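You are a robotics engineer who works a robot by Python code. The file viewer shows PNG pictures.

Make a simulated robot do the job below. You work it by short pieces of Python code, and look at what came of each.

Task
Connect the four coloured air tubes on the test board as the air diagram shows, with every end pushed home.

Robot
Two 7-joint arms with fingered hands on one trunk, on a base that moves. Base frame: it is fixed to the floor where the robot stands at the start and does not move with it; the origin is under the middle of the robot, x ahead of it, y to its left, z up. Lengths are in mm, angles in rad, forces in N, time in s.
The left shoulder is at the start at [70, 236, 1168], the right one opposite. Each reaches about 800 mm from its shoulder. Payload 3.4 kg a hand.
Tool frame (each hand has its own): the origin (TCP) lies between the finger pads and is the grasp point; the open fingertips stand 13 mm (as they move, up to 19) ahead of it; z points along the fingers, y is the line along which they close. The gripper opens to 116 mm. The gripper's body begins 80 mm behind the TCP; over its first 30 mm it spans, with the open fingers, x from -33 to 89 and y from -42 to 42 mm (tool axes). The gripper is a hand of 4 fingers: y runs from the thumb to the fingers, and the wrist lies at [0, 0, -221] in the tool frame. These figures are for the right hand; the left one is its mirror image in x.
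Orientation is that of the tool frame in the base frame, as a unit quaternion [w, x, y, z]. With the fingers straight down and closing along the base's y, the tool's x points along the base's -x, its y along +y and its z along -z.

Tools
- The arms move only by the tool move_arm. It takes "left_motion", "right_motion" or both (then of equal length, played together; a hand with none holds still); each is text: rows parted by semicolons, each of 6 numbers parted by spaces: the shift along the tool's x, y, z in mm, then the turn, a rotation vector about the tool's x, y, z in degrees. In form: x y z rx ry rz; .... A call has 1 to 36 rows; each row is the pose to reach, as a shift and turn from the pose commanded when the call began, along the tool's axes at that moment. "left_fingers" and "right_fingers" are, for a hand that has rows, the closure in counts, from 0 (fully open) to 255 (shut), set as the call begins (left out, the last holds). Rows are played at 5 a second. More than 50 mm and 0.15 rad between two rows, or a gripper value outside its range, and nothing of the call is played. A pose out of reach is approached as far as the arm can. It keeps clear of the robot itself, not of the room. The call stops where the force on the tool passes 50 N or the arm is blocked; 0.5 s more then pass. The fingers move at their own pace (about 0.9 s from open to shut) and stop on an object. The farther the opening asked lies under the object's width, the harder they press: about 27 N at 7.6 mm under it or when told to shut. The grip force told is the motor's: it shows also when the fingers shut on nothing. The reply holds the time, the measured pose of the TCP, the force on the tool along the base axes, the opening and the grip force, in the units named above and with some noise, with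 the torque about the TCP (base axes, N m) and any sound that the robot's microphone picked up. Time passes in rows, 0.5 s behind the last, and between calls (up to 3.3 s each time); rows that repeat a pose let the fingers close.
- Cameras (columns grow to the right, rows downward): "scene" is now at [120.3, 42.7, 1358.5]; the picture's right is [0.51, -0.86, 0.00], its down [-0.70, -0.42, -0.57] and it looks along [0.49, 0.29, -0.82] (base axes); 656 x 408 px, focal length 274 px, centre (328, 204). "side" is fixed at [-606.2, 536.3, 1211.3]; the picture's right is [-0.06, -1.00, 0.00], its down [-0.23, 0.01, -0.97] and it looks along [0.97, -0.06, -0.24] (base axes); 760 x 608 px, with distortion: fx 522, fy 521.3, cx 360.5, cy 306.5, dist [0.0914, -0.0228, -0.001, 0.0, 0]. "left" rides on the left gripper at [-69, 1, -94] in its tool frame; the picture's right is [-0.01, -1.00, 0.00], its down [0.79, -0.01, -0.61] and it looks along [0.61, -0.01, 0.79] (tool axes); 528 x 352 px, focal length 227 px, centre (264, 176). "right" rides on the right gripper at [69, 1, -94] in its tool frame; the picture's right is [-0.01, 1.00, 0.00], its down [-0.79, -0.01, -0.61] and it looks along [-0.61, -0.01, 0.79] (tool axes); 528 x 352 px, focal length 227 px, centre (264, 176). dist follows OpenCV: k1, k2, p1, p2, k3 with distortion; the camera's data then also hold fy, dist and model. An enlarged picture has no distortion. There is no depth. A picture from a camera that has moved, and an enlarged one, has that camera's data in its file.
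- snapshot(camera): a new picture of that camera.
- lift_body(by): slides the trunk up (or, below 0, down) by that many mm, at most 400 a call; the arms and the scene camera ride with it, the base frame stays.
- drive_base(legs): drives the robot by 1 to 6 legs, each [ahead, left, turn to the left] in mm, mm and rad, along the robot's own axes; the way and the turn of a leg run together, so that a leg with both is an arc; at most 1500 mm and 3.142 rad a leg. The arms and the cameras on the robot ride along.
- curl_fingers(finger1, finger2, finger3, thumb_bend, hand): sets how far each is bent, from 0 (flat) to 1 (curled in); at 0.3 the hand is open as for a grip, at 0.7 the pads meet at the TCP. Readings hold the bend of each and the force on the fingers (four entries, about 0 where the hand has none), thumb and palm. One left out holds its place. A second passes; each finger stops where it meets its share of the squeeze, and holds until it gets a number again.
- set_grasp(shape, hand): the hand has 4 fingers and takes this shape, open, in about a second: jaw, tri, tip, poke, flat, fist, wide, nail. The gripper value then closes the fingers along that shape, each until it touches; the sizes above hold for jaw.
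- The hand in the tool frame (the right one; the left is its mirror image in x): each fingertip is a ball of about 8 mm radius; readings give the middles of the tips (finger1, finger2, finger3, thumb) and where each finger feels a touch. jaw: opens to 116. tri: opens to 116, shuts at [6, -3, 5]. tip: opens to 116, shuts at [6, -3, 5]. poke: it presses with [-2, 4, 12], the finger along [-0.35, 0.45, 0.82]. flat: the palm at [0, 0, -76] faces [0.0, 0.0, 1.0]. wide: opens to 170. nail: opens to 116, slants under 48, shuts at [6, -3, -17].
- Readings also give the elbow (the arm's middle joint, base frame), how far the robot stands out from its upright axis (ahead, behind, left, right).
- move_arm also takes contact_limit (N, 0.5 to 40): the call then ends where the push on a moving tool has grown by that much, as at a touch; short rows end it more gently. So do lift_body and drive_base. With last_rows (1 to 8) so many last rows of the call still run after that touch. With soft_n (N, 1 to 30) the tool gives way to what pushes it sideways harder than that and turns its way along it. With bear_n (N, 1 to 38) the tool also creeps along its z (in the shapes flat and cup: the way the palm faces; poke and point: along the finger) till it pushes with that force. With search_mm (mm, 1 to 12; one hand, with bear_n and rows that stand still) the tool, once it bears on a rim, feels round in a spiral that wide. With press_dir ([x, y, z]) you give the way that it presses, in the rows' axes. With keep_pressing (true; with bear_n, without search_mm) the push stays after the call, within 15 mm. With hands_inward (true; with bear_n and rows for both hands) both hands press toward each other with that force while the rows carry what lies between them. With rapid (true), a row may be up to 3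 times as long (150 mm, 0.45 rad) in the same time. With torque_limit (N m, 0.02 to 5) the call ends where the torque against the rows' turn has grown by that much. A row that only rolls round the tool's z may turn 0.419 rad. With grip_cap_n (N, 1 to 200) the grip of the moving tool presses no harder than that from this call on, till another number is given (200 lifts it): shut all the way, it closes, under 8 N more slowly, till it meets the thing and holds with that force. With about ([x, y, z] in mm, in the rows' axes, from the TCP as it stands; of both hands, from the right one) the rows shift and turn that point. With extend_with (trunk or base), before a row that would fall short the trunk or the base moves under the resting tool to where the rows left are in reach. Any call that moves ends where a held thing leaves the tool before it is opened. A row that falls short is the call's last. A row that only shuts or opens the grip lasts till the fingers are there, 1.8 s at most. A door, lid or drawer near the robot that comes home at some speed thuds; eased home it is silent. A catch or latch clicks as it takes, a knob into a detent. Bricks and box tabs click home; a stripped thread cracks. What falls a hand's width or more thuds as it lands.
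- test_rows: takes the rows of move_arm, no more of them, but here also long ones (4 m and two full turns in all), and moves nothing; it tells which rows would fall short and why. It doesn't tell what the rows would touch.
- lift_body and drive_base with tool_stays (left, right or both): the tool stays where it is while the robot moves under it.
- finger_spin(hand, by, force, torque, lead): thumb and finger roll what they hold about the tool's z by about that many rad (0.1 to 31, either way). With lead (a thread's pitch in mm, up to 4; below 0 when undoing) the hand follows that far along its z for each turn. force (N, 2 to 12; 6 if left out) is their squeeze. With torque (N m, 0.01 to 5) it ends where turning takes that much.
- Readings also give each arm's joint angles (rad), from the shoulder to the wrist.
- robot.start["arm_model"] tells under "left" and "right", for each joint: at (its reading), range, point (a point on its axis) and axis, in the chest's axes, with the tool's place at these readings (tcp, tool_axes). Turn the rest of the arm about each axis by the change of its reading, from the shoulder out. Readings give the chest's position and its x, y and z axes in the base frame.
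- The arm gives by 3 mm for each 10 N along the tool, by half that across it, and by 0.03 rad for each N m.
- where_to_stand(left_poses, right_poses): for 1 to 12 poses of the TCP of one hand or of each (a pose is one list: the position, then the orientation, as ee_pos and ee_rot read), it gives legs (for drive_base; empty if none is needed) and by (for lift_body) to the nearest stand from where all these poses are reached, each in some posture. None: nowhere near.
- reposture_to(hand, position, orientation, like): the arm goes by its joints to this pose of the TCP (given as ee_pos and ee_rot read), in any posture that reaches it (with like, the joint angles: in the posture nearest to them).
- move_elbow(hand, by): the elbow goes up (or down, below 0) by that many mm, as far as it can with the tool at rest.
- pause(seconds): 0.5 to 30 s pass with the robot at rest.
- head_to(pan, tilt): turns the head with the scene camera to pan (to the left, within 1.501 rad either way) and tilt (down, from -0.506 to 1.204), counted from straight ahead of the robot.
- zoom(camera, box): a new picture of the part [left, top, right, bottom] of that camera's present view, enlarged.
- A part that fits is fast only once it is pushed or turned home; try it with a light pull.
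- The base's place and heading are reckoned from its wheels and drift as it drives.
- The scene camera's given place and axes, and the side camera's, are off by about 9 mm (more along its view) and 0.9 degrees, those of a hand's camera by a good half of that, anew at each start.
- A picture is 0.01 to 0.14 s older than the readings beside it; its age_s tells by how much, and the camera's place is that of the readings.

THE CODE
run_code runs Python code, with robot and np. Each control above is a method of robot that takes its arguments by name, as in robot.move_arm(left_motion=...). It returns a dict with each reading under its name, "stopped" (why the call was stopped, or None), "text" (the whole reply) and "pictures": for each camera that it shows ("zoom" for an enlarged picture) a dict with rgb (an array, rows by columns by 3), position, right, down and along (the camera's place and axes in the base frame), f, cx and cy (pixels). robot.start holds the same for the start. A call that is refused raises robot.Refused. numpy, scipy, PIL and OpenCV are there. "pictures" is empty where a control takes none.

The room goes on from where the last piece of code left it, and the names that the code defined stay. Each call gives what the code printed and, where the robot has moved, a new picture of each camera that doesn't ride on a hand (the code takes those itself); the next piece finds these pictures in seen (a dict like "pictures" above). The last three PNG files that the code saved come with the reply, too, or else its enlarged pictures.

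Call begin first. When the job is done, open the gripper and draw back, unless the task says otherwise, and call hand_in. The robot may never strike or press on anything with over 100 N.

Request:
begin()

```text
The code runs in /workdir/runs/start0.
time_s: 0.0
left_ee_pos: [313.6, 356.6, 1122.2]
left_ee_rot: [0.0, 0.0, 1.0, 0.0]
left_contact_force: [-0.1, 0.9, 0.2]
left_moment: [-0.01, 0.02, -0.02]
left_gripper_width: 116.0
left_finger_force: 0.1
left_shape: jaw
left_bend: [0.3, 0.3, 0.3, 0.3]
left_finger forces: [0.1, 0.0, 0.0, 0.1, 0.0, 0.0]
left_fingertips: [[-18.8, 65.9, 4.9], [18.8, 66.0, 5.9], [18.9, -65.5, 4.9], [-19.1, -66.3, 5.6]]
left_joint angles: [0.471, 2.149, -0.087, 2.171, -0.902, 1.614, -1.122]
left_elbow: [30.1, 466.8, 1312.7]
right_ee_pos: [279.8, 47.6, 1147.8]
right_ee_rot: [-0.001, 0.0, 1.0, -0.001]
right_contact_force: [-0.8, 0.8, -0.5]
right_moment: [-0.01, 0.0, -0.01]
right_gripper_width: 116.0
right_finger_force: 0.0
right_shape: jaw
right_bend: [0.3, 0.3, 0.3, 0.3]
right_finger forces: [0.0, 0.0, 0.1, 0.1, 0.0, 0.0]
right_fingertips: [[18.8, 65.4, 5.1], [-18.5, 66.3, 4.9], [-18.8, -66.6, 5.5], [19.5, -66.0, 4.6]]
right_joint angles: [1.953, 0.117, -1.234, 1.794, 2.04, -1.829, 0.234]
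right_elbow: [320.6, -242.9, 1282.4]
trunk travel left (down, up): [-675.0, 265.0]
robot x, y, heading: [-0.8, -0.6, -0.003]
stands out: [409.0, 263.0, 545.0, 301.0]
chest position: [2.1, 1.9, 1167.8]
chest axes: [[1.0, 0.0, -0.0017], [0.0, 1.0, -0.0015], [0.0017, 0.0015, 1.0]]
head pan, tilt: [0.541, 0.963]
at 0 s; pictures: scene, side
```

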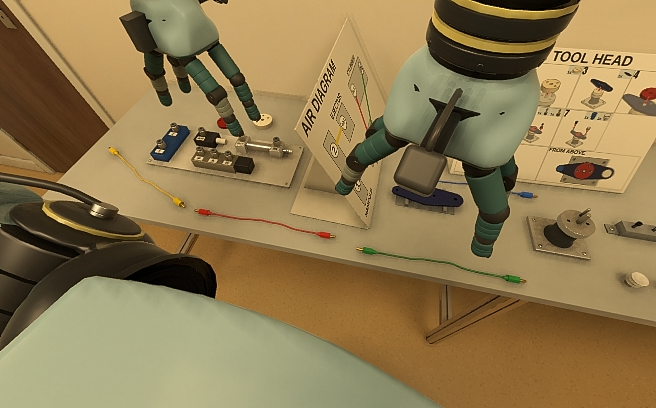

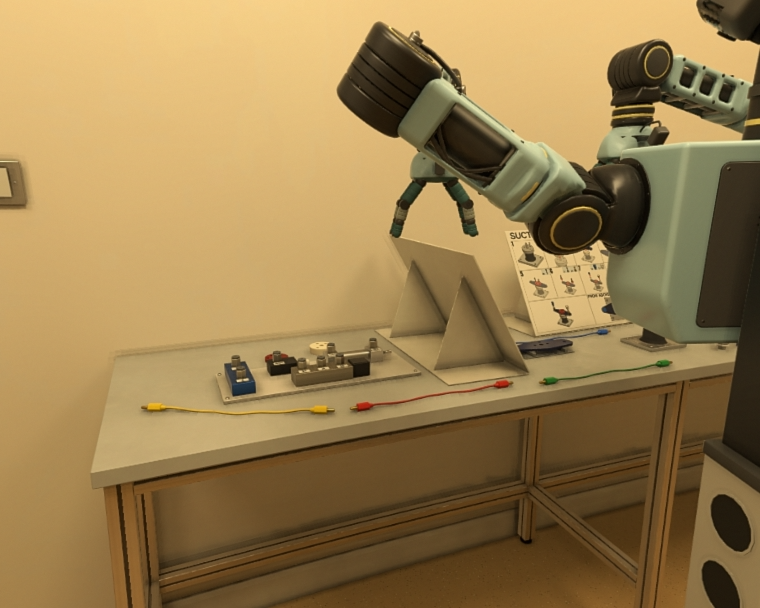

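```python
import numpy as np, json
from PIL import Image
print(robot.start.keys())
print({k:v for k,v in robot.start.items() if k not in ('pictures','text')})
def save(p,name,scale=1):
    im=Image.fromarray(p['rgb'])
    if scale!=1: im=im.resize((int(im.width*scale),int(im.height*scale)),Image.LANCZOS)
    im.save(name)
r=robot.snapshot(camera='left'); pl=r['pictures']['left']; save(pl,'l.png',2)
r=robot.snapshot(camera='right'); pr=r['pictures']['right']; save(pr,'r.png',2)
r=robot.zoom(camera='scene',box=[100,80,320,220]); save(r['pictures']['zoom'],'z.png')
print({k:v for k,v in r['pictures']['zoom'].items() if k!='rgb'}, r['pictures']['zoom']['rgb'].shape)
```

```text
dict_keys(['stopped', 'text', 'time_s', 'left_ee_pos', 'left_ee_rot', 'left_contact_force', 'left_moment', 'left_gripper_width', 'left_finger_force', 'left_shape', 'left_bend', 'left_finger forces', 'left_fingertips', 'left_joint angles', 'left_elbow', 'right_ee_pos', 'right_ee_rot', 'right_contact_force', 'right_moment', 'right_gripper_width', 'right_finger_force', 'right_shape', 'right_bend', 'right_finger forces', 'right_fingertips', 'right_joint angles', 'right_elbow', 'trunk travel left (down, up)', 'robot x, y, heading', 'stands out', 'chest position', 'chest axes', 'head pan, tilt', 'pictures', 'arm_model'])
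{'stopped': None, 'time_s': 0.0, 'left_ee_pos': [313.6, 356.6, 1122.2], 'left_ee_rot': [0.0, 0.0, 1.0, 0.0], 'left_contact_force': [-0.1, 0.9, 0.2], 'left_moment': [-0.01, 0.02, -0.02], 'left_gripper_width': 116.0, 'left_finger_force': 0.1, 'left_shape': 'jaw', 'left_bend': [0.3, 0.3, 0.3, 0.3], 'left_finger forces': [0.1, 0.0, 0.0, 0.1, 0.0, 0.0], 'left_fingertips': [[-18.8, 65.9, 4.9], [18.8, 66.0, 5.9], [18.9, -65.5, 4.9], [-19.1, -66.3, 5.6]], 'left_joint angles': [0.471, 2.149, -0.087, 2.171, -0.902, 1.614, -1.122], 'left_elbow': [30.1, 466.8, 1312.7], 'right_ee_pos': [279.8, 47.6, 1147.8], 'right_ee_rot': [-0.001, 0.0, 1.0, -0.001], 'right_contact_force': [-0.8, 0.8, -0.5], 'right_moment': [-0.01, 0.0, -0.01], 'right_gripper_width': 116.0, 'right_finger_force': 0.0, 'right_shape': 'jaw', 'right_bend': [0.3, 0.3, 0.3, 0.3], 'right_finger forces': [0.0, 0.0, 0.1, 0.1, 0.0, 0.0], 'right_fingertips': [[18.8, 65.4, 5.1], [-18.5, 66.3, 4.9], [-18.8, -66.6, 5.5], [19.5, -66.0, 4.6]], 'right_joint angles': [1.953, 0.117, -1.234, 1.794, 2.04, -1.829, 0.234], 'right_elbow': [320.6, -242.9, 1282.4], 'trunk travel left (down, up)': [-675.0, 265.0], 'robot x, y, heading': [-0.8, -0.6, -0.003], 'stands out': [409.0, 263.0, 545.0, 301.0], 'chest position': [2.1, 1.9, 1167.8], 'chest axes': [[1.0, 0.0, -0.0017], [0.0, 1.0, -0.0015], [0.0017, 0.0015, 1.0]], 'head pan, tilt': [0.541, 0.963], 'arm_model': {'left': {'at': [0.47037, 2.1485, -0.08709, 2.17049, -0.90234, 1.6146, -1.12172], 'range': [[-1.15192, 2.96706], [-0.40143, 2.56563], [-2.56563, 2.56563], [0.03491, 2.51327], [-2.86234, 2.86234], [-2.00713, 2.00713], [-3.00197, 3.00197]], 'point': [[68.0, 167.5, 0.5], [68.0, 234.4, 0.5], [47.6, 303.1, 40.6], [26.4, 464.7, 145.0], [122.9, 443.1, 167.3], [308.6, 353.6, 176.6], [308.8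, 353.8, 121.6]], 'axis': [[0.0, -1.0, -0.0015], [0.8906, -0.0007, 0.4548], [0.2484, -0.837, -0.4876], [0.302, 0.5452, -0.782], [-0.9, 0.4336, -0.0453], [0.4339, 0.901, 0.0031], [-0.0026, -0.0022, 1.0]], 'slides': [False, False, False, False, False, False, False], 'tcp': [309.2, 354.1, -44.8], 'tool_axes': [[-1.0, -0.0003, -0.0026], [-0.0003, 1.0, 0.0022], [0.0026, 0.0022, -1.0]]}, 'right': {'at': [1.95285, 0.11694, -1.23377, 1.79455, 2.04081, -1.82998, 0.23422], 'range': [[-1.15192, 2.96706], [-0.40143, 2.56563], [-2.56563, 2.56563], [0.03491, 2.51327], [-2.86234, 2.86234], [-2.00713, 2.00713], [-3.00197, 3.00197]], 'point': [[68.0, -170.9, 0.0], [68.0, -237.8, -0.1], [143.5, -247.4, 30.4], [319.2, -243.0, 111.5], [322.9, -149.1, 149.2], [276.4, 44.8, 202.5], [276.5, 45.0, 147.5]], 'axis': [[0.0, -1.0, -0.0015], [0.3745, 0.0014, -0.9272], [0.9209, -0.1172, 0.3718], [-0.3892, -0.3297, 0.8602], [-0.2255, 0.9394, 0.258], [0.9725, 0.2327, 0.0027], [0.0022, 0.0024, -1.0]], 'slides': [False, False, False, False, False, False, False], 'tcp': [276.9, 45.4, -18.9], 'tool_axes': [[-1.0, -0.0007, -0.0022], [-0.0007, 1.0, 0.0024], [0.0022, 0.0024, -1.0]]}}}
{'position': array([ 120.3,   42.7, 1358.5]), 'right': array([ 5.146e-01, -8.575e-01,  4.000e-04]), 'down': array([-0.7048, -0.4232, -0.5693]), 'along': array([ 0.4883,  0.2927, -0.8221]), 'f': 797.6, 'cx': 671.9, 'cy': 361.4, 'age_s': 0.096} (408, 656, 3)
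at 0 s; pictures: l.png, r.png, z.png
```

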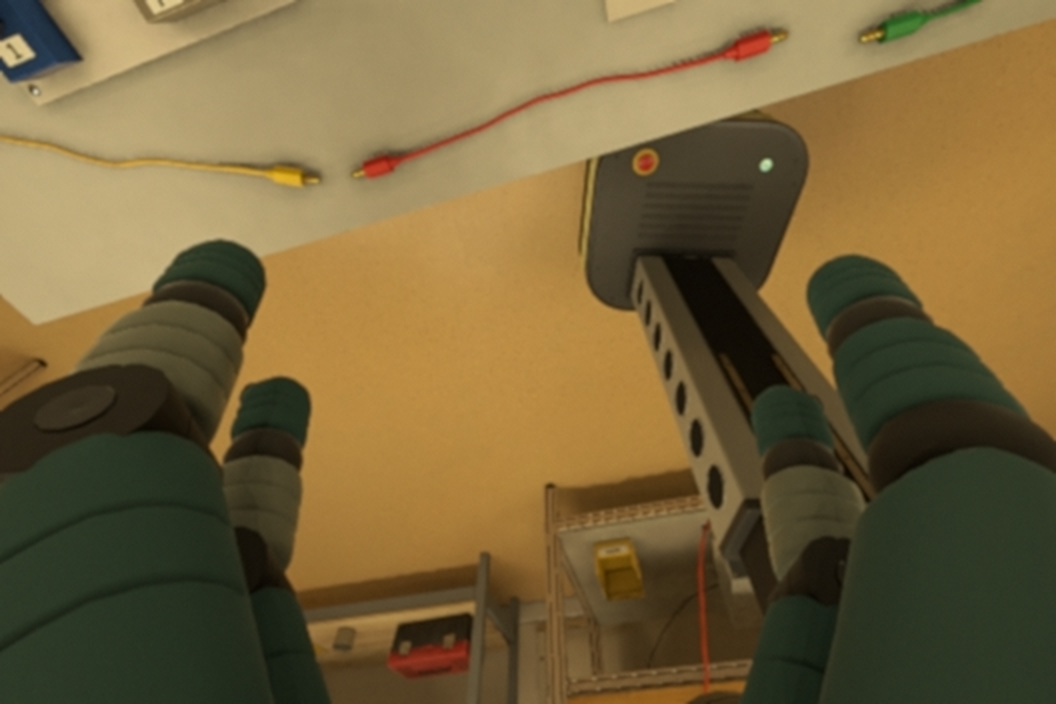

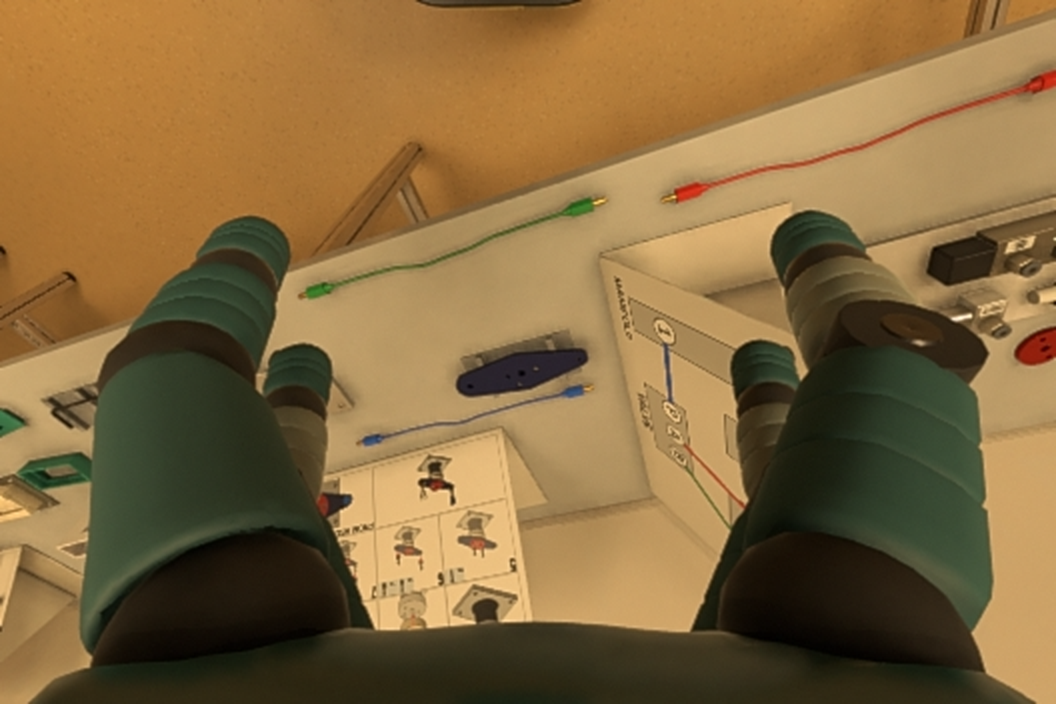

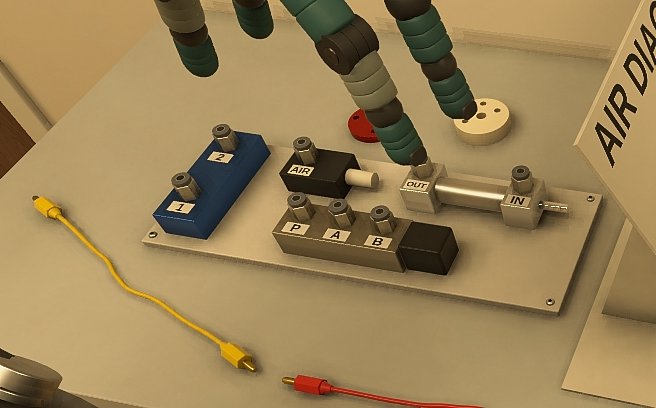

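```python
from scipy.spatial.transform import Rotation as Rot
import cv2
def q2R(q): return Rot.from_quat([q[1],q[2],q[3],q[0]]).as_matrix()
def R2q(R):
    q=Rot.from_matrix(R).as_quat(); return [float(q[3]),float(q[0]),float(q[1]),float(q[2])]
def ray(p,u,v):
    if 'dist' in p and p['dist'] is not None:
        K=np.array([[p['f'],0,p['cx']],[0,p.get('fy',p['f']),p['cy']],[0,0,1]])
        x,y=cv2.undistortPoints(np.array([[[u,v]]],float),K,np.array(p['dist'],float))[0,0]
    else:
        x=(u-p['cx'])/p['f']; y=(v-p['cy'])/p['f']
    d=np.array(p['along'])+x*np.array(p['right'])+y*np.array(p['down'])
    return np.array(p['position'],float),d/np.linalg.norm(d)
def onz(p,u,v,z):
    o,d=ray(p,u,v); return o+d*(z-o[2])/d[2]
def proj(p,X):
    d=np.array(X,float)-p['position']; z=d@p['along']
    return np.array([p['cx']+p['f']*(d@p['right'])/z,p['cy']+p['f']*(d@p['down'])/z])
def tri(obs):
    A=np.zeros((3,3));b=np.zeros(3);rs=[]
    for p,u,v in obs:
        o,d=ray(p,u,v);M=np.eye(3)-np.outer(d,d);A+=M;b+=M@o;rs.append((o,M))
    X=np.linalg.solve(A,b)
    return X,[round(float(np.linalg.norm(M@(X-o))),1) for o,M in rs]
np.set_printoptions(precision=1,suppress=True,linewidth=150)
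S0=robot.start['pictures']
print({k:v for k,v in S0['side'].items() if k!='rgb'})
z1=robot.zoom(camera='scene',box=[270,10,400,230])['pictures']['zoom']; save(z1,'z1.png',2)
z2=robot.zoom(camera='side',box=[130,300,450,440])['pictures']['zoom']; save(z2,'z2.png',1.5)
z3=robot.zoom(camera='right',box=[280,100,400,300])['pictures']['zoom']; save(z3,'z3.png',2)
sc=S0['scene'];sd=S0['side']
for n,a,b in [('yL',(110,149),(142,407)),('yR',(185,206),(334,410)),('rL',(195,211),(351,408)),('rR',(335,236),(513,383)),('gL',(357,248),(540,382)),('gR',(526,281),(672,362))]:
    print(n,tri([(sc,*a),(sd,*b)]))
```

```text
{'position': array([-606.2,  536.3, 1211.3]), 'right': array([-0.1, -1. ,  0. ]), 'down': array([-0.2,  0. , -1. ]), 'along': array([ 1. , -0.1, -0.2]), 'f': 522.0, 'cx': 360.5, 'cy': 306.5, 'fy': 521.3, 'dist': array([ 0.1, -0. , -0. ,  0. ,  0. ]), 'model': 'radial', 'age_s': 0.075}
yL (array([293. , 873.6, 809.5]), [4.7, 4.7])
yR (array([263.1, 533.9, 809.5]), [1.0, 1.0])
rL (array([265.5, 502.6, 810.6]), [2.0, 2.0])
rR (array([375.4, 175.2, 811.9]), [4.1, 4.1])
gL (array([374.9, 119.9, 812.6]), [3.2, 3.2])
gR (array([ 485.6, -211.9,  811. ]), [6.8, 6.8])
at 0 s; pictures: z1.png, z2.png, z3.png
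```

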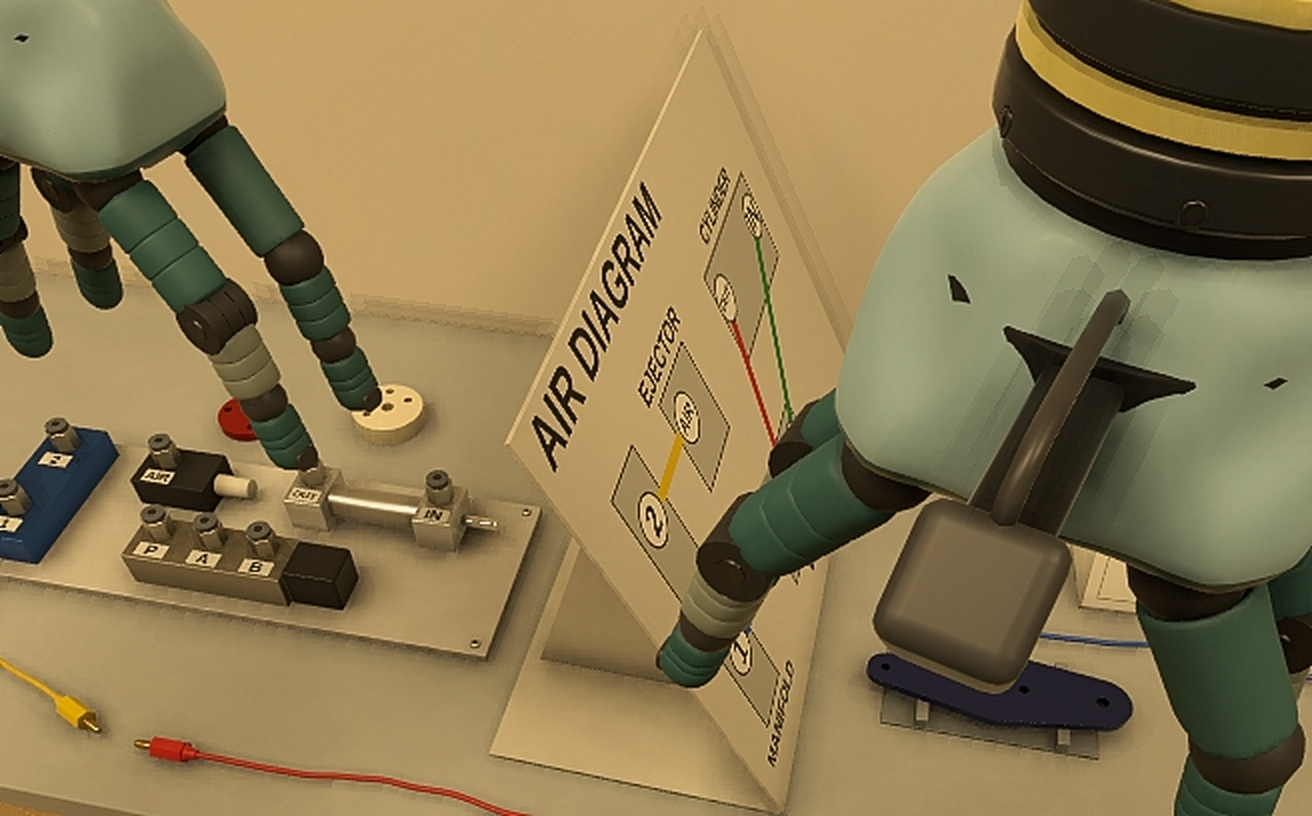

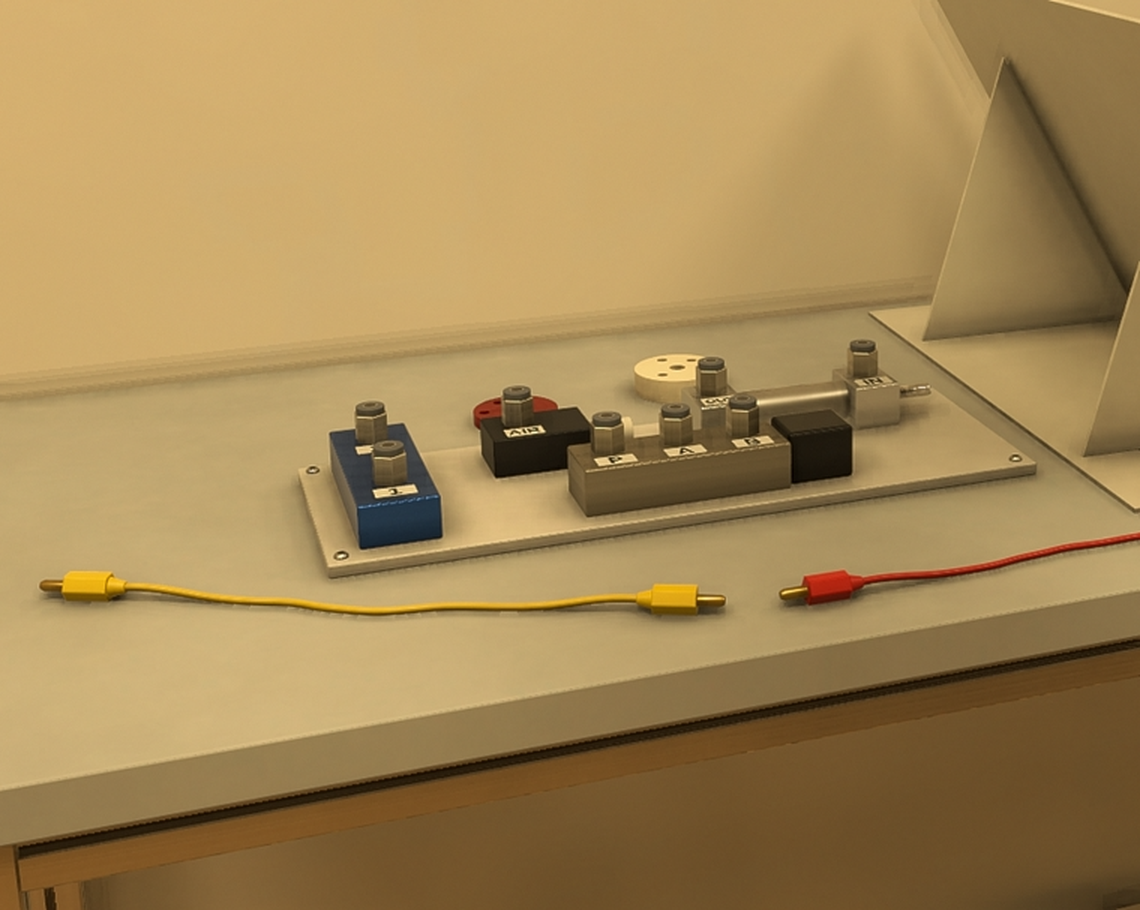

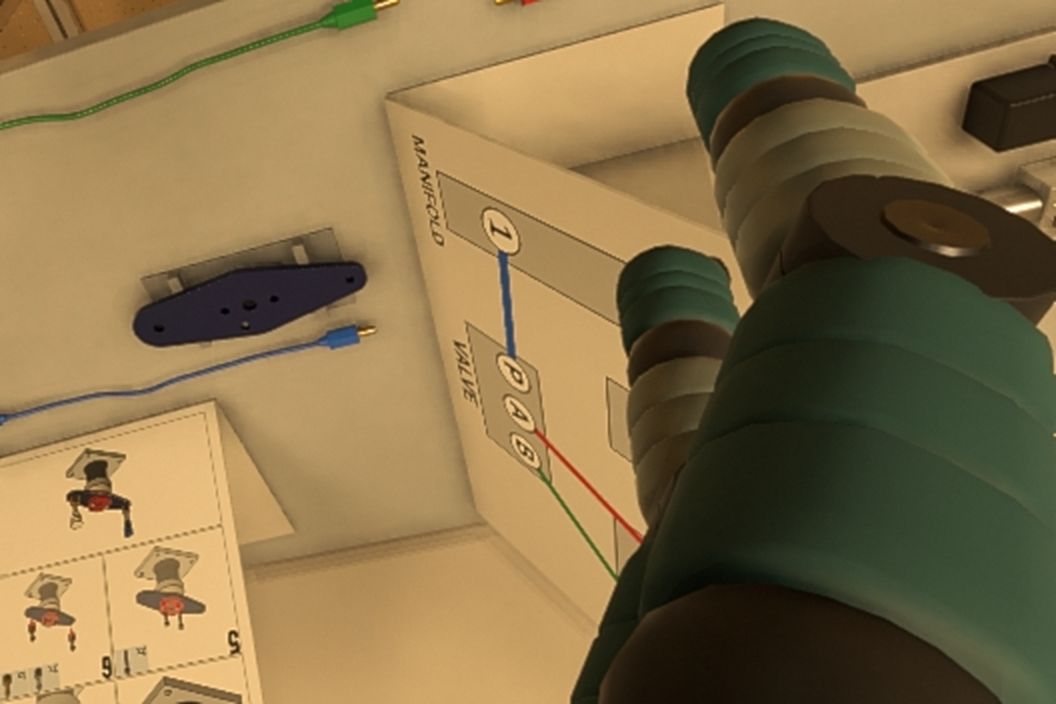

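```python
ST=dict(robot.start)
def upd(r):
    global ST
    for k,v in r.items():
        if k not in('pictures',): ST[k]=v
    return r
for sh in ['tip','tri','nail']:
    r=upd(robot.set_grasp(shape=sh,hand='right'))
    print(sh,r['right_fingertips'],r['right_gripper_width'],r['right_bend'])
    for c in (150,200,225,255):
        r=upd(robot.move_arm(right_motion='0 0 0 0 0 0;0 0 0 0 0 0',right_fingers=c))
        print(' ',c,r['right_fingertips'],r['right_gripper_width'],r['right_bend'],r['right_finger_force'])
        if c==225:
            a=robot.snapshot(camera='right')['pictures']['right']['rgb']
            b=robot.zoom(camera='scene',box=[300,60,580,280])['pictures']['zoom']['rgb']
            im=np.zeros((408,528+656,3),np.uint8); im[:352,:528]=a; im[:,528:]=b
            Image.fromarray(im).save(sh+'.png')
print(r['text'])
```

```text
tip [[18.8, 65.4, 5.1], [-18.5, 66.3, 4.9], [-18.8, -66.6, 5.5], [19.5, -66.0, 4.6]] 116.0 [0.3, 0.3, 0.3, 0.3]
  150 [[19.7, 32.2, 4.7], [-18.6, 32.4, 5.2], [-19.1, -32.0, 5.8], [19.2, -31.9, 3.5]] 47.6 [0.54, 0.54, 0.54, 0.53] 0.1
  200 [[19.1, 19.9, 3.7], [-18.7, 19.7, 3.8], [-18.6, -20.3, 4.3], [19.0, -20.6, 4.3]] 25.2 [0.62, 0.62, 0.62, 0.61] 0.1
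  225 [[18.9, 14.4, 5.2], [-19.1, 14.0, 4.5], [-19.1, -14.6, 5.3], [19.2, -15.0, 4.9]] 12.0 [0.66, 0.66, 0.66, 0.66] 0.1
  255 [[19.7, 6.5, 5.5], [-19.4, 4.9, 5.1], [-18.9, -4.9, 5.1], [19.2, -3.6, 3.9]] 0.0 [0.71, 0.71, 0.71, 0.7] 26.7
tri [[19.3, 59.7, 7.2], [-18.7, 59.1, 6.6], [-19.0, -58.6, 6.9], [19.2, -64.4, 6.4]] 115.4 [0.34, 0.35, 0.35, 0.28]
  150 [[19.4, 31.6, 4.6], [-19.0, 31.6, 3.8], [-18.7, -32.0, 3.4], [18.5, -33.0, 4.4]] 47.3 [0.54, 0.54, 0.54, 0.54] 0.0
  200 [[19.7, 19.7, 4.1], [-19.3, 19.4, 4.1], [-18.8, -18.5, 3.6], [19.5, -21.0, 4.6]] 24.4 [0.62, 0.62, 0.62, 0.61] 0.1
  225 [[19.0, 15.6, 4.8], [-19.0, 13.8, 4.4], [-18.9, -14.1, 4.6], [19.0, -14.8, 4.7]] 13.6 [0.65, 0.66, 0.66, 0.65] 0.1
  255 [[18.9, 4.7, 3.5], [-18.5, 5.2, 4.0], [-19.3, -4.6, 4.1], [18.9, -4.0, 3.3]] 0.0 [0.71, 0.72, 0.72, 0.72] 27.0
nail [[19.3, 61.0, 6.4], [-18.9, 61.0, 6.1], [-18.9, -60.5, 6.1], [19.6, -63.9, 5.3]] 114.3 [0.33, 0.33, 0.33, 0.31]
  150 [[19.2, 27.8, -14.1], [-19.0, 28.2, -13.8], [-19.4, -28.2, -14.4], [18.7, -29.7, -14.3]] 47.5 [0.58, 0.59, 0.59, 0.48] 0.1
  200 [[18.6, 20.2, -17.3], [-19.0, 19.9, -18.1], [-18.7, -20.2, -17.5], [19.0, -21.2, -17.0]] 25.1 [0.66, 0.66, 0.66, 0.48] 0.0
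  225 [[19.1, 13.0, -18.4], [-19.0, 14.1, -18.1], [-19.0, -14.5, -18.1], [19.3, -13.2, -16.9]] 12.8 [0.71, 0.71, 0.71, 0.48] 0.1
  255 [[18.7, 5.6, -19.1], [-19.1, 5.1, -18.4], [-19.2, -4.9, -19.1], [19.6, -4.4, -18.5]] 0.2 [0.77, 0.77, 0.77, 0.56] 26.6
time_s: 20.8
left_ee_pos: [312.7, 358.5, 1121.0]
left_ee_rot: [-0.001, 0.0, 1.0, 0.0]
left_contact_force: [0.0, 0.6, -0.2]
left_mean force: [-0.05, 0.02, 0.11]
left_moment: [-0.03, 0.0, 0.0]
left_gripper_width: 116.0
left_finger_force: 0.1
left_shape: jaw
left_bend: [0.3, 0.3, 0.3, 0.3]
left_finger forces: [0.0, 0.0, 0.1, 0.0, 0.0, 0.0]
left_fingertips: [[-18.8, 65.9, 4.9], [18.8, 66.0, 5.9], [18.9, -65.5, 4.9], [-19.1, -66.3, 5.6]]
left_joint angles: [0.473, 2.149, -0.089, 2.169, -0.901, 1.616, -1.122]
left_elbow: [25.2, 463.3, 1312.8]
right_ee_pos: [279.9, 47.5, 1147.3]
right_ee_rot: [-0.001, 0.0, 1.0, -0.001]
right_contact_force: [-0.1, 0.2, 0.3]
right_mean force: [-0.14, -0.12, 0.13]
right_moment: [-0.01, -0.03, 0.0]
right_gripper_width: 0.2
right_finger_force: 26.6
right_shape: nail
right_bend: [0.77, 0.77, 0.77, 0.56]
right_finger forces: [0.0, 0.1, 0.0, 0.1, 0.1, 0.0]
right_fingertips: [[18.7, 5.6, -19.1], [-19.1, 5.1, -18.4], [-19.2, -4.9, -19.1], [19.6, -4.4, -18.5]]
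right_joint angles: [1.953, 0.119, -1.23, 1.799, 2.044, -1.831, 0.239]
right_elbow: [321.4, -241.1, 1281.0]
right joints allow a turn about the tool's z of: [3.316, -3.316]
trunk travel left (down, up): [-675.0, 265.0]
robot x, y, heading: [-0.8, -0.6, -0.003]
stands out: [408.0, 263.0, 545.0, 302.0]
chest position: [2.1, 1.9, 1167.8]
chest axes: [[1.0, 0.0, -0.0017], [0.0, 1.0, -0.0015], [0.0017, 0.0015, 1.0]]
head pan, tilt: [0.541, 0.963]
at 21 s; pictures: scene, side, tip.png, tri.png, nail.png
```

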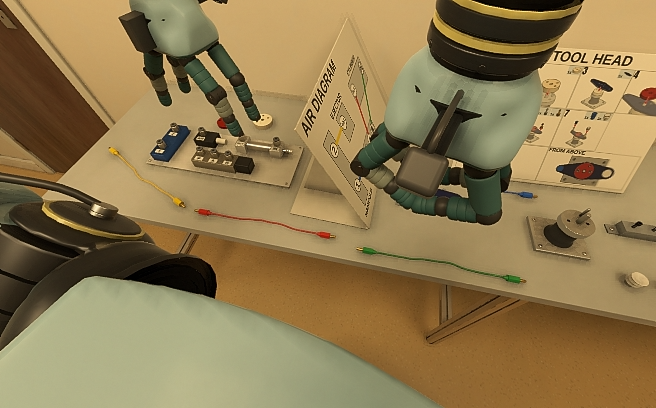

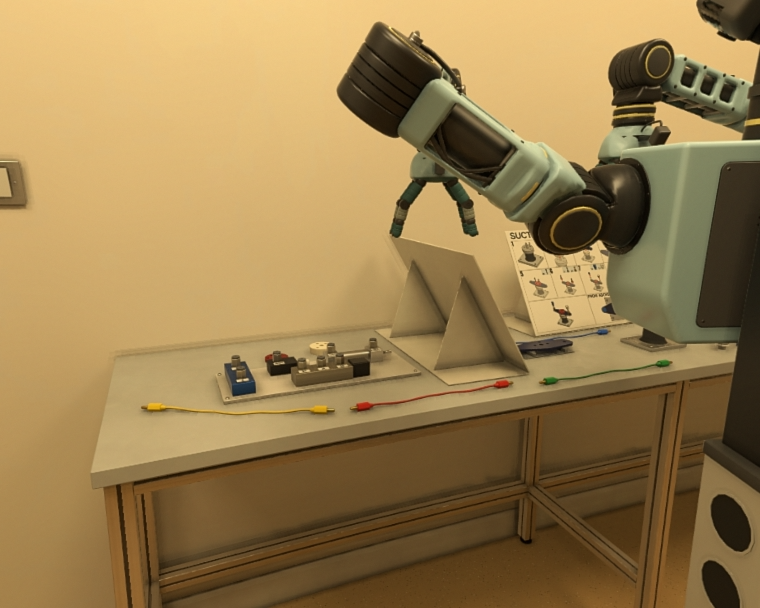

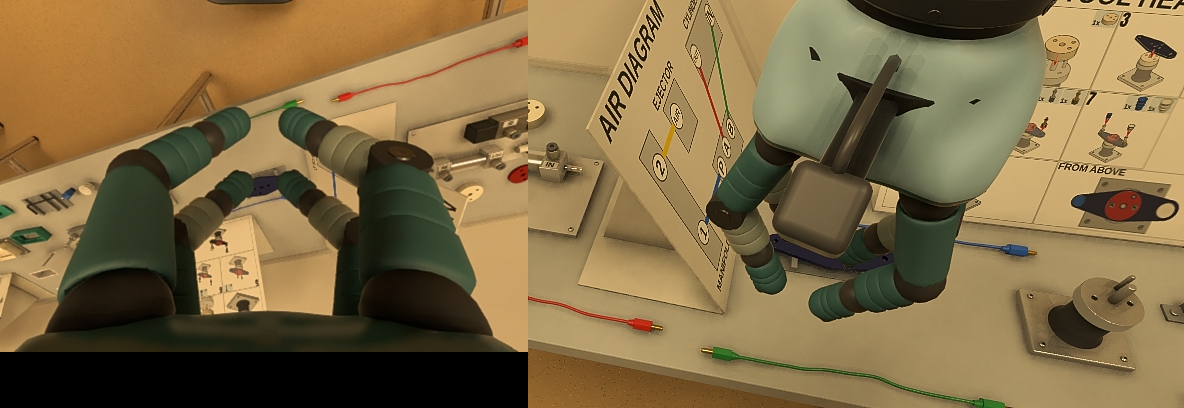

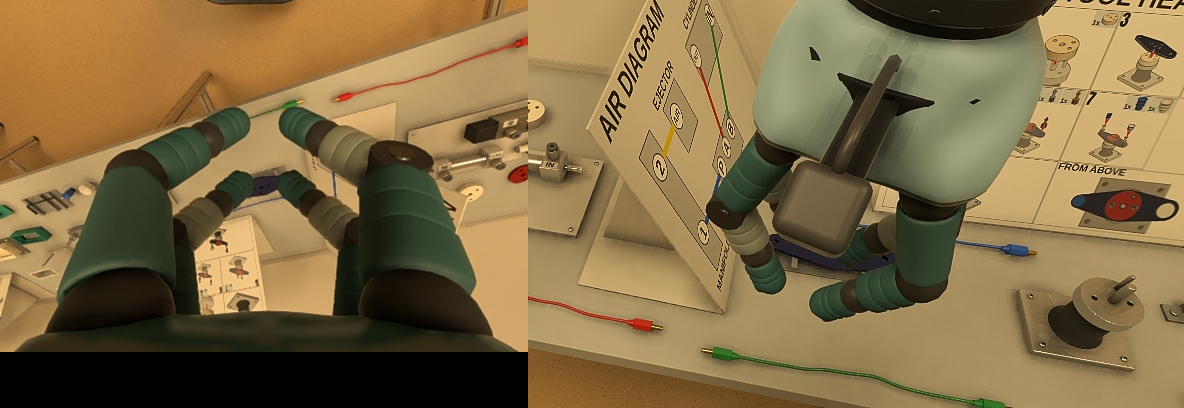

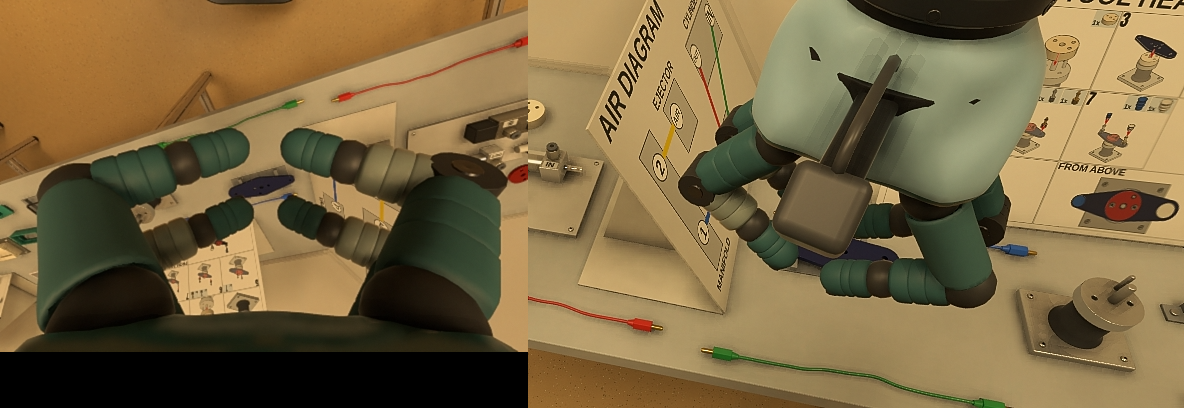

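```python
r=upd(robot.set_grasp(shape='jaw',hand='right'))
ims=[]
for kw in [dict(finger1=0,thumb_bend=0,finger2=0.6,finger3=0.6),dict(finger1=0.15,thumb_bend=0.15),dict(finger1=1.0,thumb_bend=0.0),dict(finger1=0.3,thumb_bend=0.3),dict(finger1=1.0,thumb_bend=1.0)]:
    r=upd(robot.curl_fingers(hand='right',**kw))
    print(kw,r['right_fingertips'],r['right_gripper_width'],r['right_bend'],r['right_finger forces'])
    ims.append(robot.zoom(camera='scene',box=[300,60,580,280])['pictures']['zoom']['rgb'])
r=upd(robot.set_grasp(shape='jaw',hand='right'))
for sh in ['wide','poke','flat','fist']:
    r=upd(robot.set_grasp(shape=sh,hand='right'))
    print(sh,r['right_fingertips'],r['right_gripper_width'],r['right_bend'])
    if sh=='poke': ims.append(robot.zoom(camera='scene',box=[300,60,580,280])['pictures']['zoom']['rgb'])
r=upd(robot.set_grasp(shape='jaw',hand='right'))
Image.fromarray(np.vstack([np.hstack(ims[0:2]),np.hstack(ims[2:4]),np.hstack(ims[4:6])])).save('a.png')
```

```text
{'finger1': 0, 'thumb_bend': 0, 'finger2': 0.6, 'finger3': 0.6} [[19.7, 90.7, -10.7], [-19.0, 31.8, 9.2], [-19.3, -30.8, 9.3], [17.9, -92.3, -11.1]] 168.4 [0.01, 0.53, 0.53, 0.0] [0.0, 0.0, 0.0, 0.1, 0.0, 0.0]
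{'finger1': 0.15, 'thumb_bend': 0.15} [[19.5, 79.8, -1.6], [-18.7, 22.7, 4.7], [-19.3, -22.4, 5.2], [18.1, -79.5, -1.9]] 145.3 [0.15, 0.6, 0.6, 0.13] [0.0, 0.0, 0.0, 0.1, 0.0, 0.0]
{'finger1': 1.0, 'thumb_bend': 0.0} [[18.9, 29.2, 11.0], [-18.7, 22.7, 4.7], [-19.3, -22.4, 5.2], [18.1, -91.9, -11.7]] 108.9 [0.53, 0.6, 0.6, 0.0] [0.0, 0.0, 0.0, 0.0, 0.0, 0.0]
{'finger1': 0.3, 'thumb_bend': 0.3} [[18.5, 61.2, 6.4], [-18.7, 22.7, 4.7], [-19.3, -22.4, 5.2], [17.8, -66.2, 5.4]] 112.0 [0.33, 0.6, 0.6, 0.3] [0.0, 0.0, 0.0, 0.0, 0.1, 0.0]
{'finger1': 1.0, 'thumb_bend': 1.0} [[18.7, 21.1, 8.5], [-18.7, 22.7, 4.7], [-19.3, -22.4, 5.2], [18.8, 16.7, -12.4]] 7.4 [0.6, 0.6, 0.6, 0.94] [0.0, 0.0, 0.0, 0.0, 0.1, 0.1]
wide [[19.4, 93.8, -12.5], [-19.5, 94.0, -13.2], [-18.5, -93.3, -12.9], [17.7, -94.4, -12.8]] 169.7 [0.0, 0.0, 0.0, 0.0]
poke [[19.0, 12.5, -18.0], [-19.6, 10.6, -17.1], [-19.9, -11.5, -17.1], [2.0, 1.9, 6.1]] 0.0 [0.73, 0.73, 0.73, 0.24]
flat [[18.4, 17.7, 13.5], [-19.2, 10.4, 12.6], [-19.5, -12.2, 13.5], [8.8, 18.1, 3.2]] 111.7 [0.61, 0.64, 0.64, 0.0]
fist [[19.4, -14.0, 3.2], [-18.9, 5.2, 11.3], [-18.4, -3.9, 9.6], [8.4, -0.5, 6.4]] 0.0 [0.79, 0.69, 0.7, 0.7]
at 34 s; pictures: scene, side, a.png
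```

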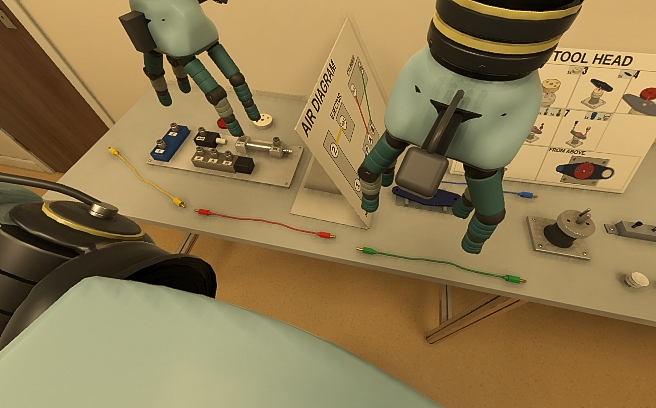

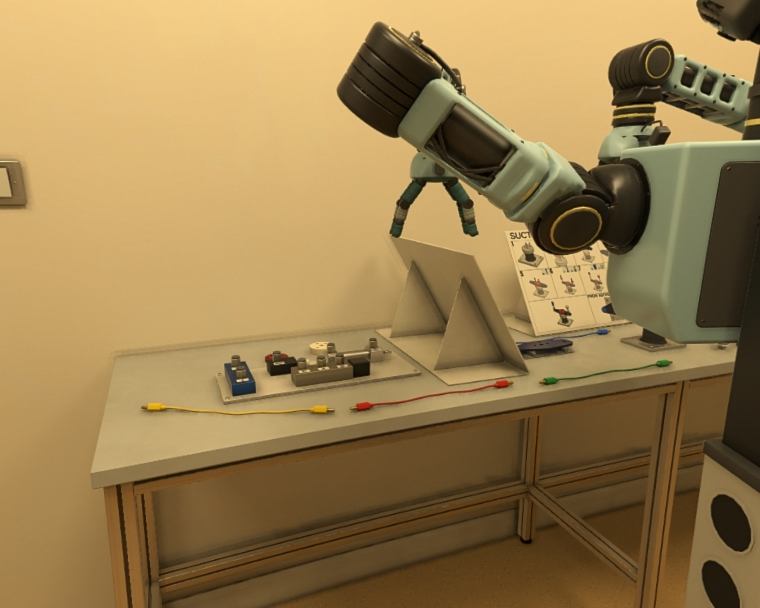

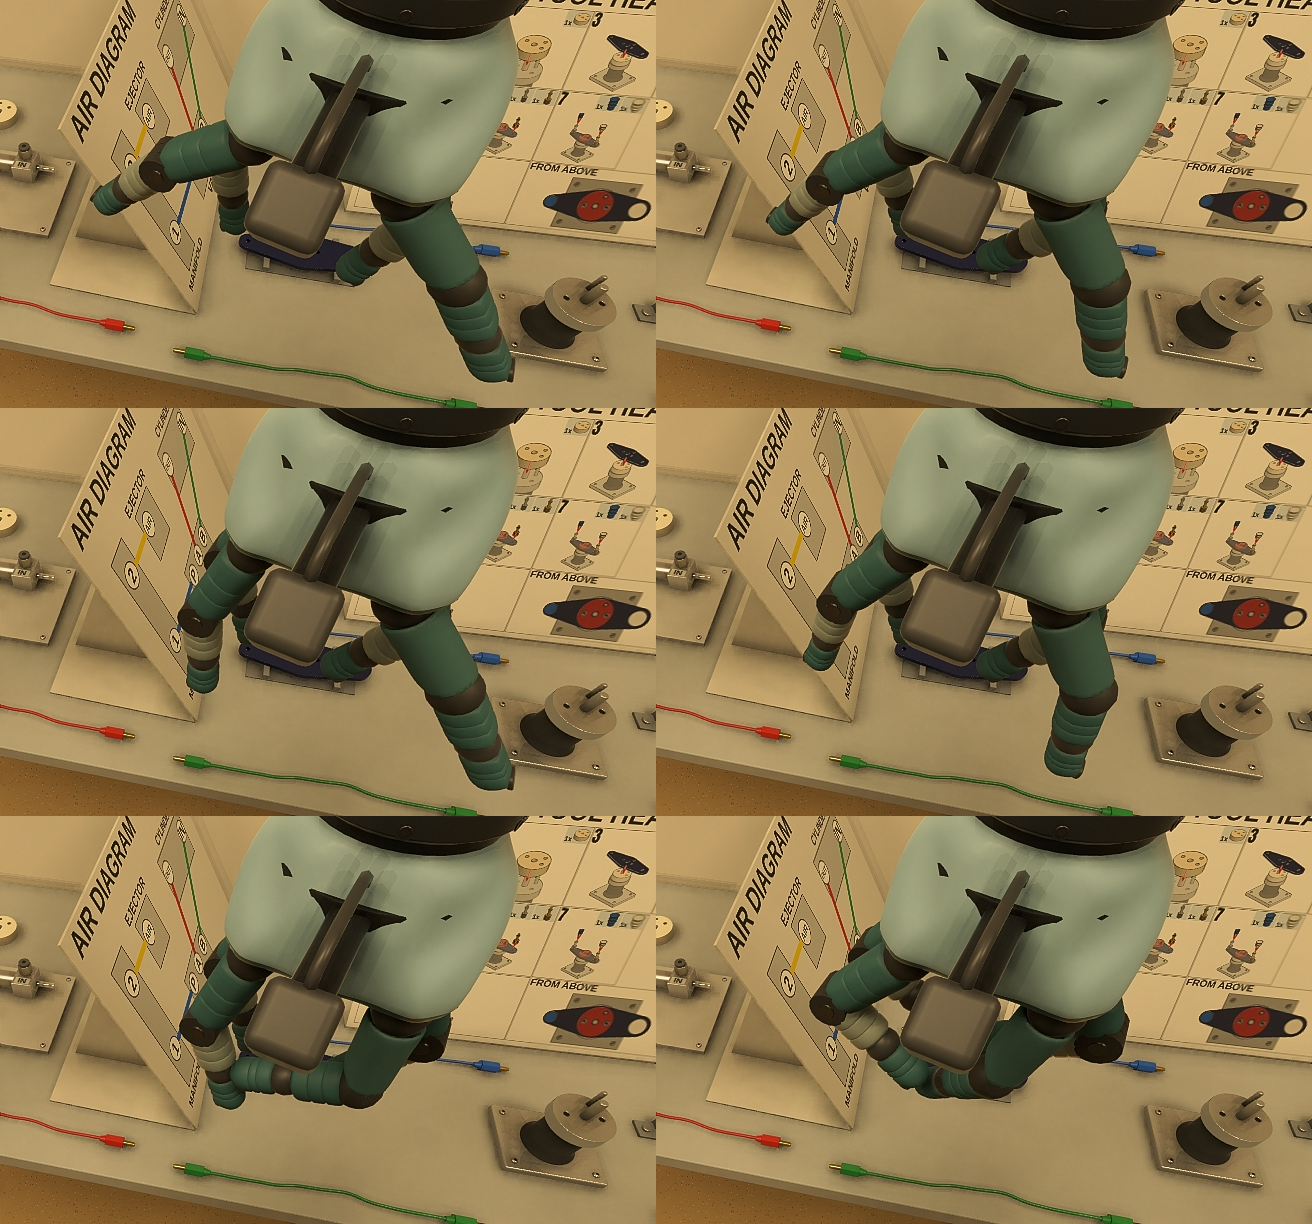

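```python
def pose(h): return np.array(ST[h+'_ee_pos'],float), q2R(ST[h+'_ee_rot'])
def rows_for(h,wps,step=30,astep=0.12,n=None):
    p0,R0=pose(h); rows=[]; pp,Rp=p0,R0
    for i,(p,R) in enumerate(wps):
        p=np.array(p,float); rv=Rot.from_matrix(Rp.T@R).as_rotvec()
        k=n[i] if n else max(1,int(np.ceil(max(np.linalg.norm(p-pp)/step,np.linalg.norm(rv)/astep))))
        for j in range(1,k+1):
            t=j/k; pj=pp+(p-pp)*t; Rj=Rp@Rot.from_rotvec(rv*t).as_matrix()
            rows.append(np.r_[R0.T@(pj-p0),np.degrees(Rot.from_matrix(R0.T@Rj).as_rotvec())])
        pp,Rp=p,R
    return rows
def fmt(rows): return ';'.join(' '.join('%.2f'%v for v in r) for r in rows)
def rep(h,r=None):
    print(h,'pos',ST[h+'_ee_pos'],'F',ST[h+'_contact_force'],'w',ST[h+'_gripper_width'],'gf',ST[h+'_finger_force'],'q',ST[h+'_joint angles'],'stop',ST['stopped'])
sc=S0['scene'];sd=S0['side']
# table corners / stand, z about 804
for n,uv in [('tabFL',(92,473)),('tabBL',(113,357)),('tabF',(700,368)),('standFL',(447,384)),('standFR',(528,375)),('standBL',(376,330)),('brdFL',(222,403)),('brdFR',(421,375)),('brdBL',(214,372))]:
    print(n,onz(sd,*uv,804))
for n,uv in [('tabFL',(58,177)),('tabF',(650,322)),('standFL',(290,213)),('standFR',(368,229)),('brdFL',(146,163)),('brdFR',(289,187)),('brdBR',(303,147)),('blueR',(538,195))]:
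    print(n,onz(sc,*uv,804))
print('standtop',tri([(sc,293,128),(sd,474,255)]),tri([(sc,348,16),(sd,391,236)]))
zs=robot.zoom(camera='scene',box=[100,80,320,220])['pictures']['zoom']
for n,a,b in [('1',(182,178),(388,445)),('2',(223,130),(370,406)),('AIR',(303,143),(516,390)),('P',(299,199),(607,416)),('A',(339,205),(676,408)),('B',(381,211),(742,400)),('IN',(521,172),(862,344))]:
    print(n,tri([(zs,*a),(z2,b[0]/1.5,b[1]/1.5)]))
```

```text
tabFL [ 95.4 876.2 804. ]
tabBL [ 604.5 1046.6  804. ]
tabF [ 460.8 -265.1  804. ]
standFL [388.9 302.3 804. ]
standFR [431.8 119.2 804. ]
standBL [792.5 413.6 804. ]
brdFL [321.5 743.1 804. ]
brdFR [441.8 346.8 804. ]
brdBL [487.2 793.  804. ]
tabFL [156.6 896.8 804. ]
tabF [ 530.7 -424.2  804. ]
standFL [379.9 305.  804. ]
standFR [437.  124.4 804. ]
brdFL [309.6 739.5 804. ]
brdFR [443.6 353.6 804. ]
brdBR [583.8 404.6 804. ]
blueR [ 746.1 -199.9  804. ]
standtop (array([ 384. ,  263.4, 1072.4]), [2.7, 2.7]) (array([ 778.1,  379.6, 1072.3]), [5.8, 5.8])
1 (array([364.5, 712.3, 856.3]), [2.3, 2.3])
2 (array([430.1, 733.2, 856.1]), [2.4, 2.4])
AIR (array([456.1, 652.9, 855.9]), [1.9, 1.9])
P (array([398.1, 596.6, 859.1]), [1.8, 1.8])
A (array([409.8, 558.7, 859.8]), [0.9, 0.9])
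B (array([423.1, 521.4, 859.7]), [0.5, 0.5])
IN (array([524.3, 444.6, 861.3]), [0.1, 0.1])
at 34 s; pictures: 049_zoom.png
```

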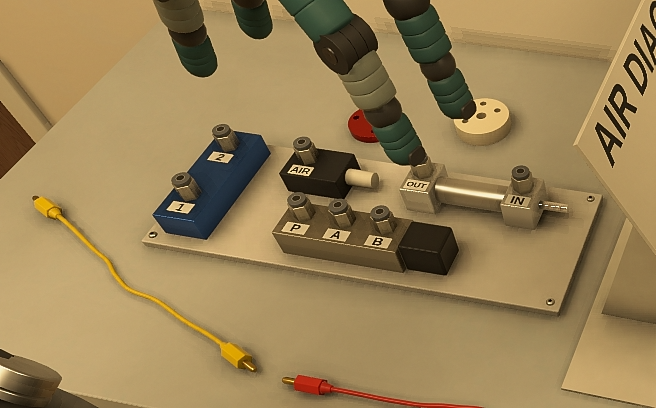

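```python
r=upd(robot.head_to(pan=1.5,tilt=0.9)); save(r['pictures']['scene'] if 'scene' in r['pictures'] else robot.snapshot(camera='scene')['pictures']['scene'],'a.png',1.5)
print(r['pictures'].keys())
r=upd(robot.drive_base(legs=[[-40,0,0],[0,0,0.313]]))
print(ST['robot x, y, heading'],ST['stopped']); rep('left');rep('right')
r=upd(robot.head_to(pan=0.1,tilt=0.7))
save(robot.zoom(camera='scene',box=[160,80,400,260])['pictures']['zoom'],'b.png',1.5)
save(robot.snapshot(camera='right')['pictures']['right'],'c.png',2)
```

```text
dict_keys([])
[-38.7, 1.5, 0.33] None
left pos [141.0, 439.0, 1121.3] F [-0.6, 0.2, 0.5] w 116.0 gf 0.0 q [0.469, 2.149, -0.087, 2.169, -0.902, 1.614, -1.122] stop None
right pos [209.4, 135.1, 1148.2] F [0.4, -0.8, -0.4] w 116.0 gf 0.1 q [1.953, 0.12, -1.23, 1.799, 2.044, -1.831, 0.237] stop None
at 40 s; pictures: scene, side, a.png, b.png, c.png
```

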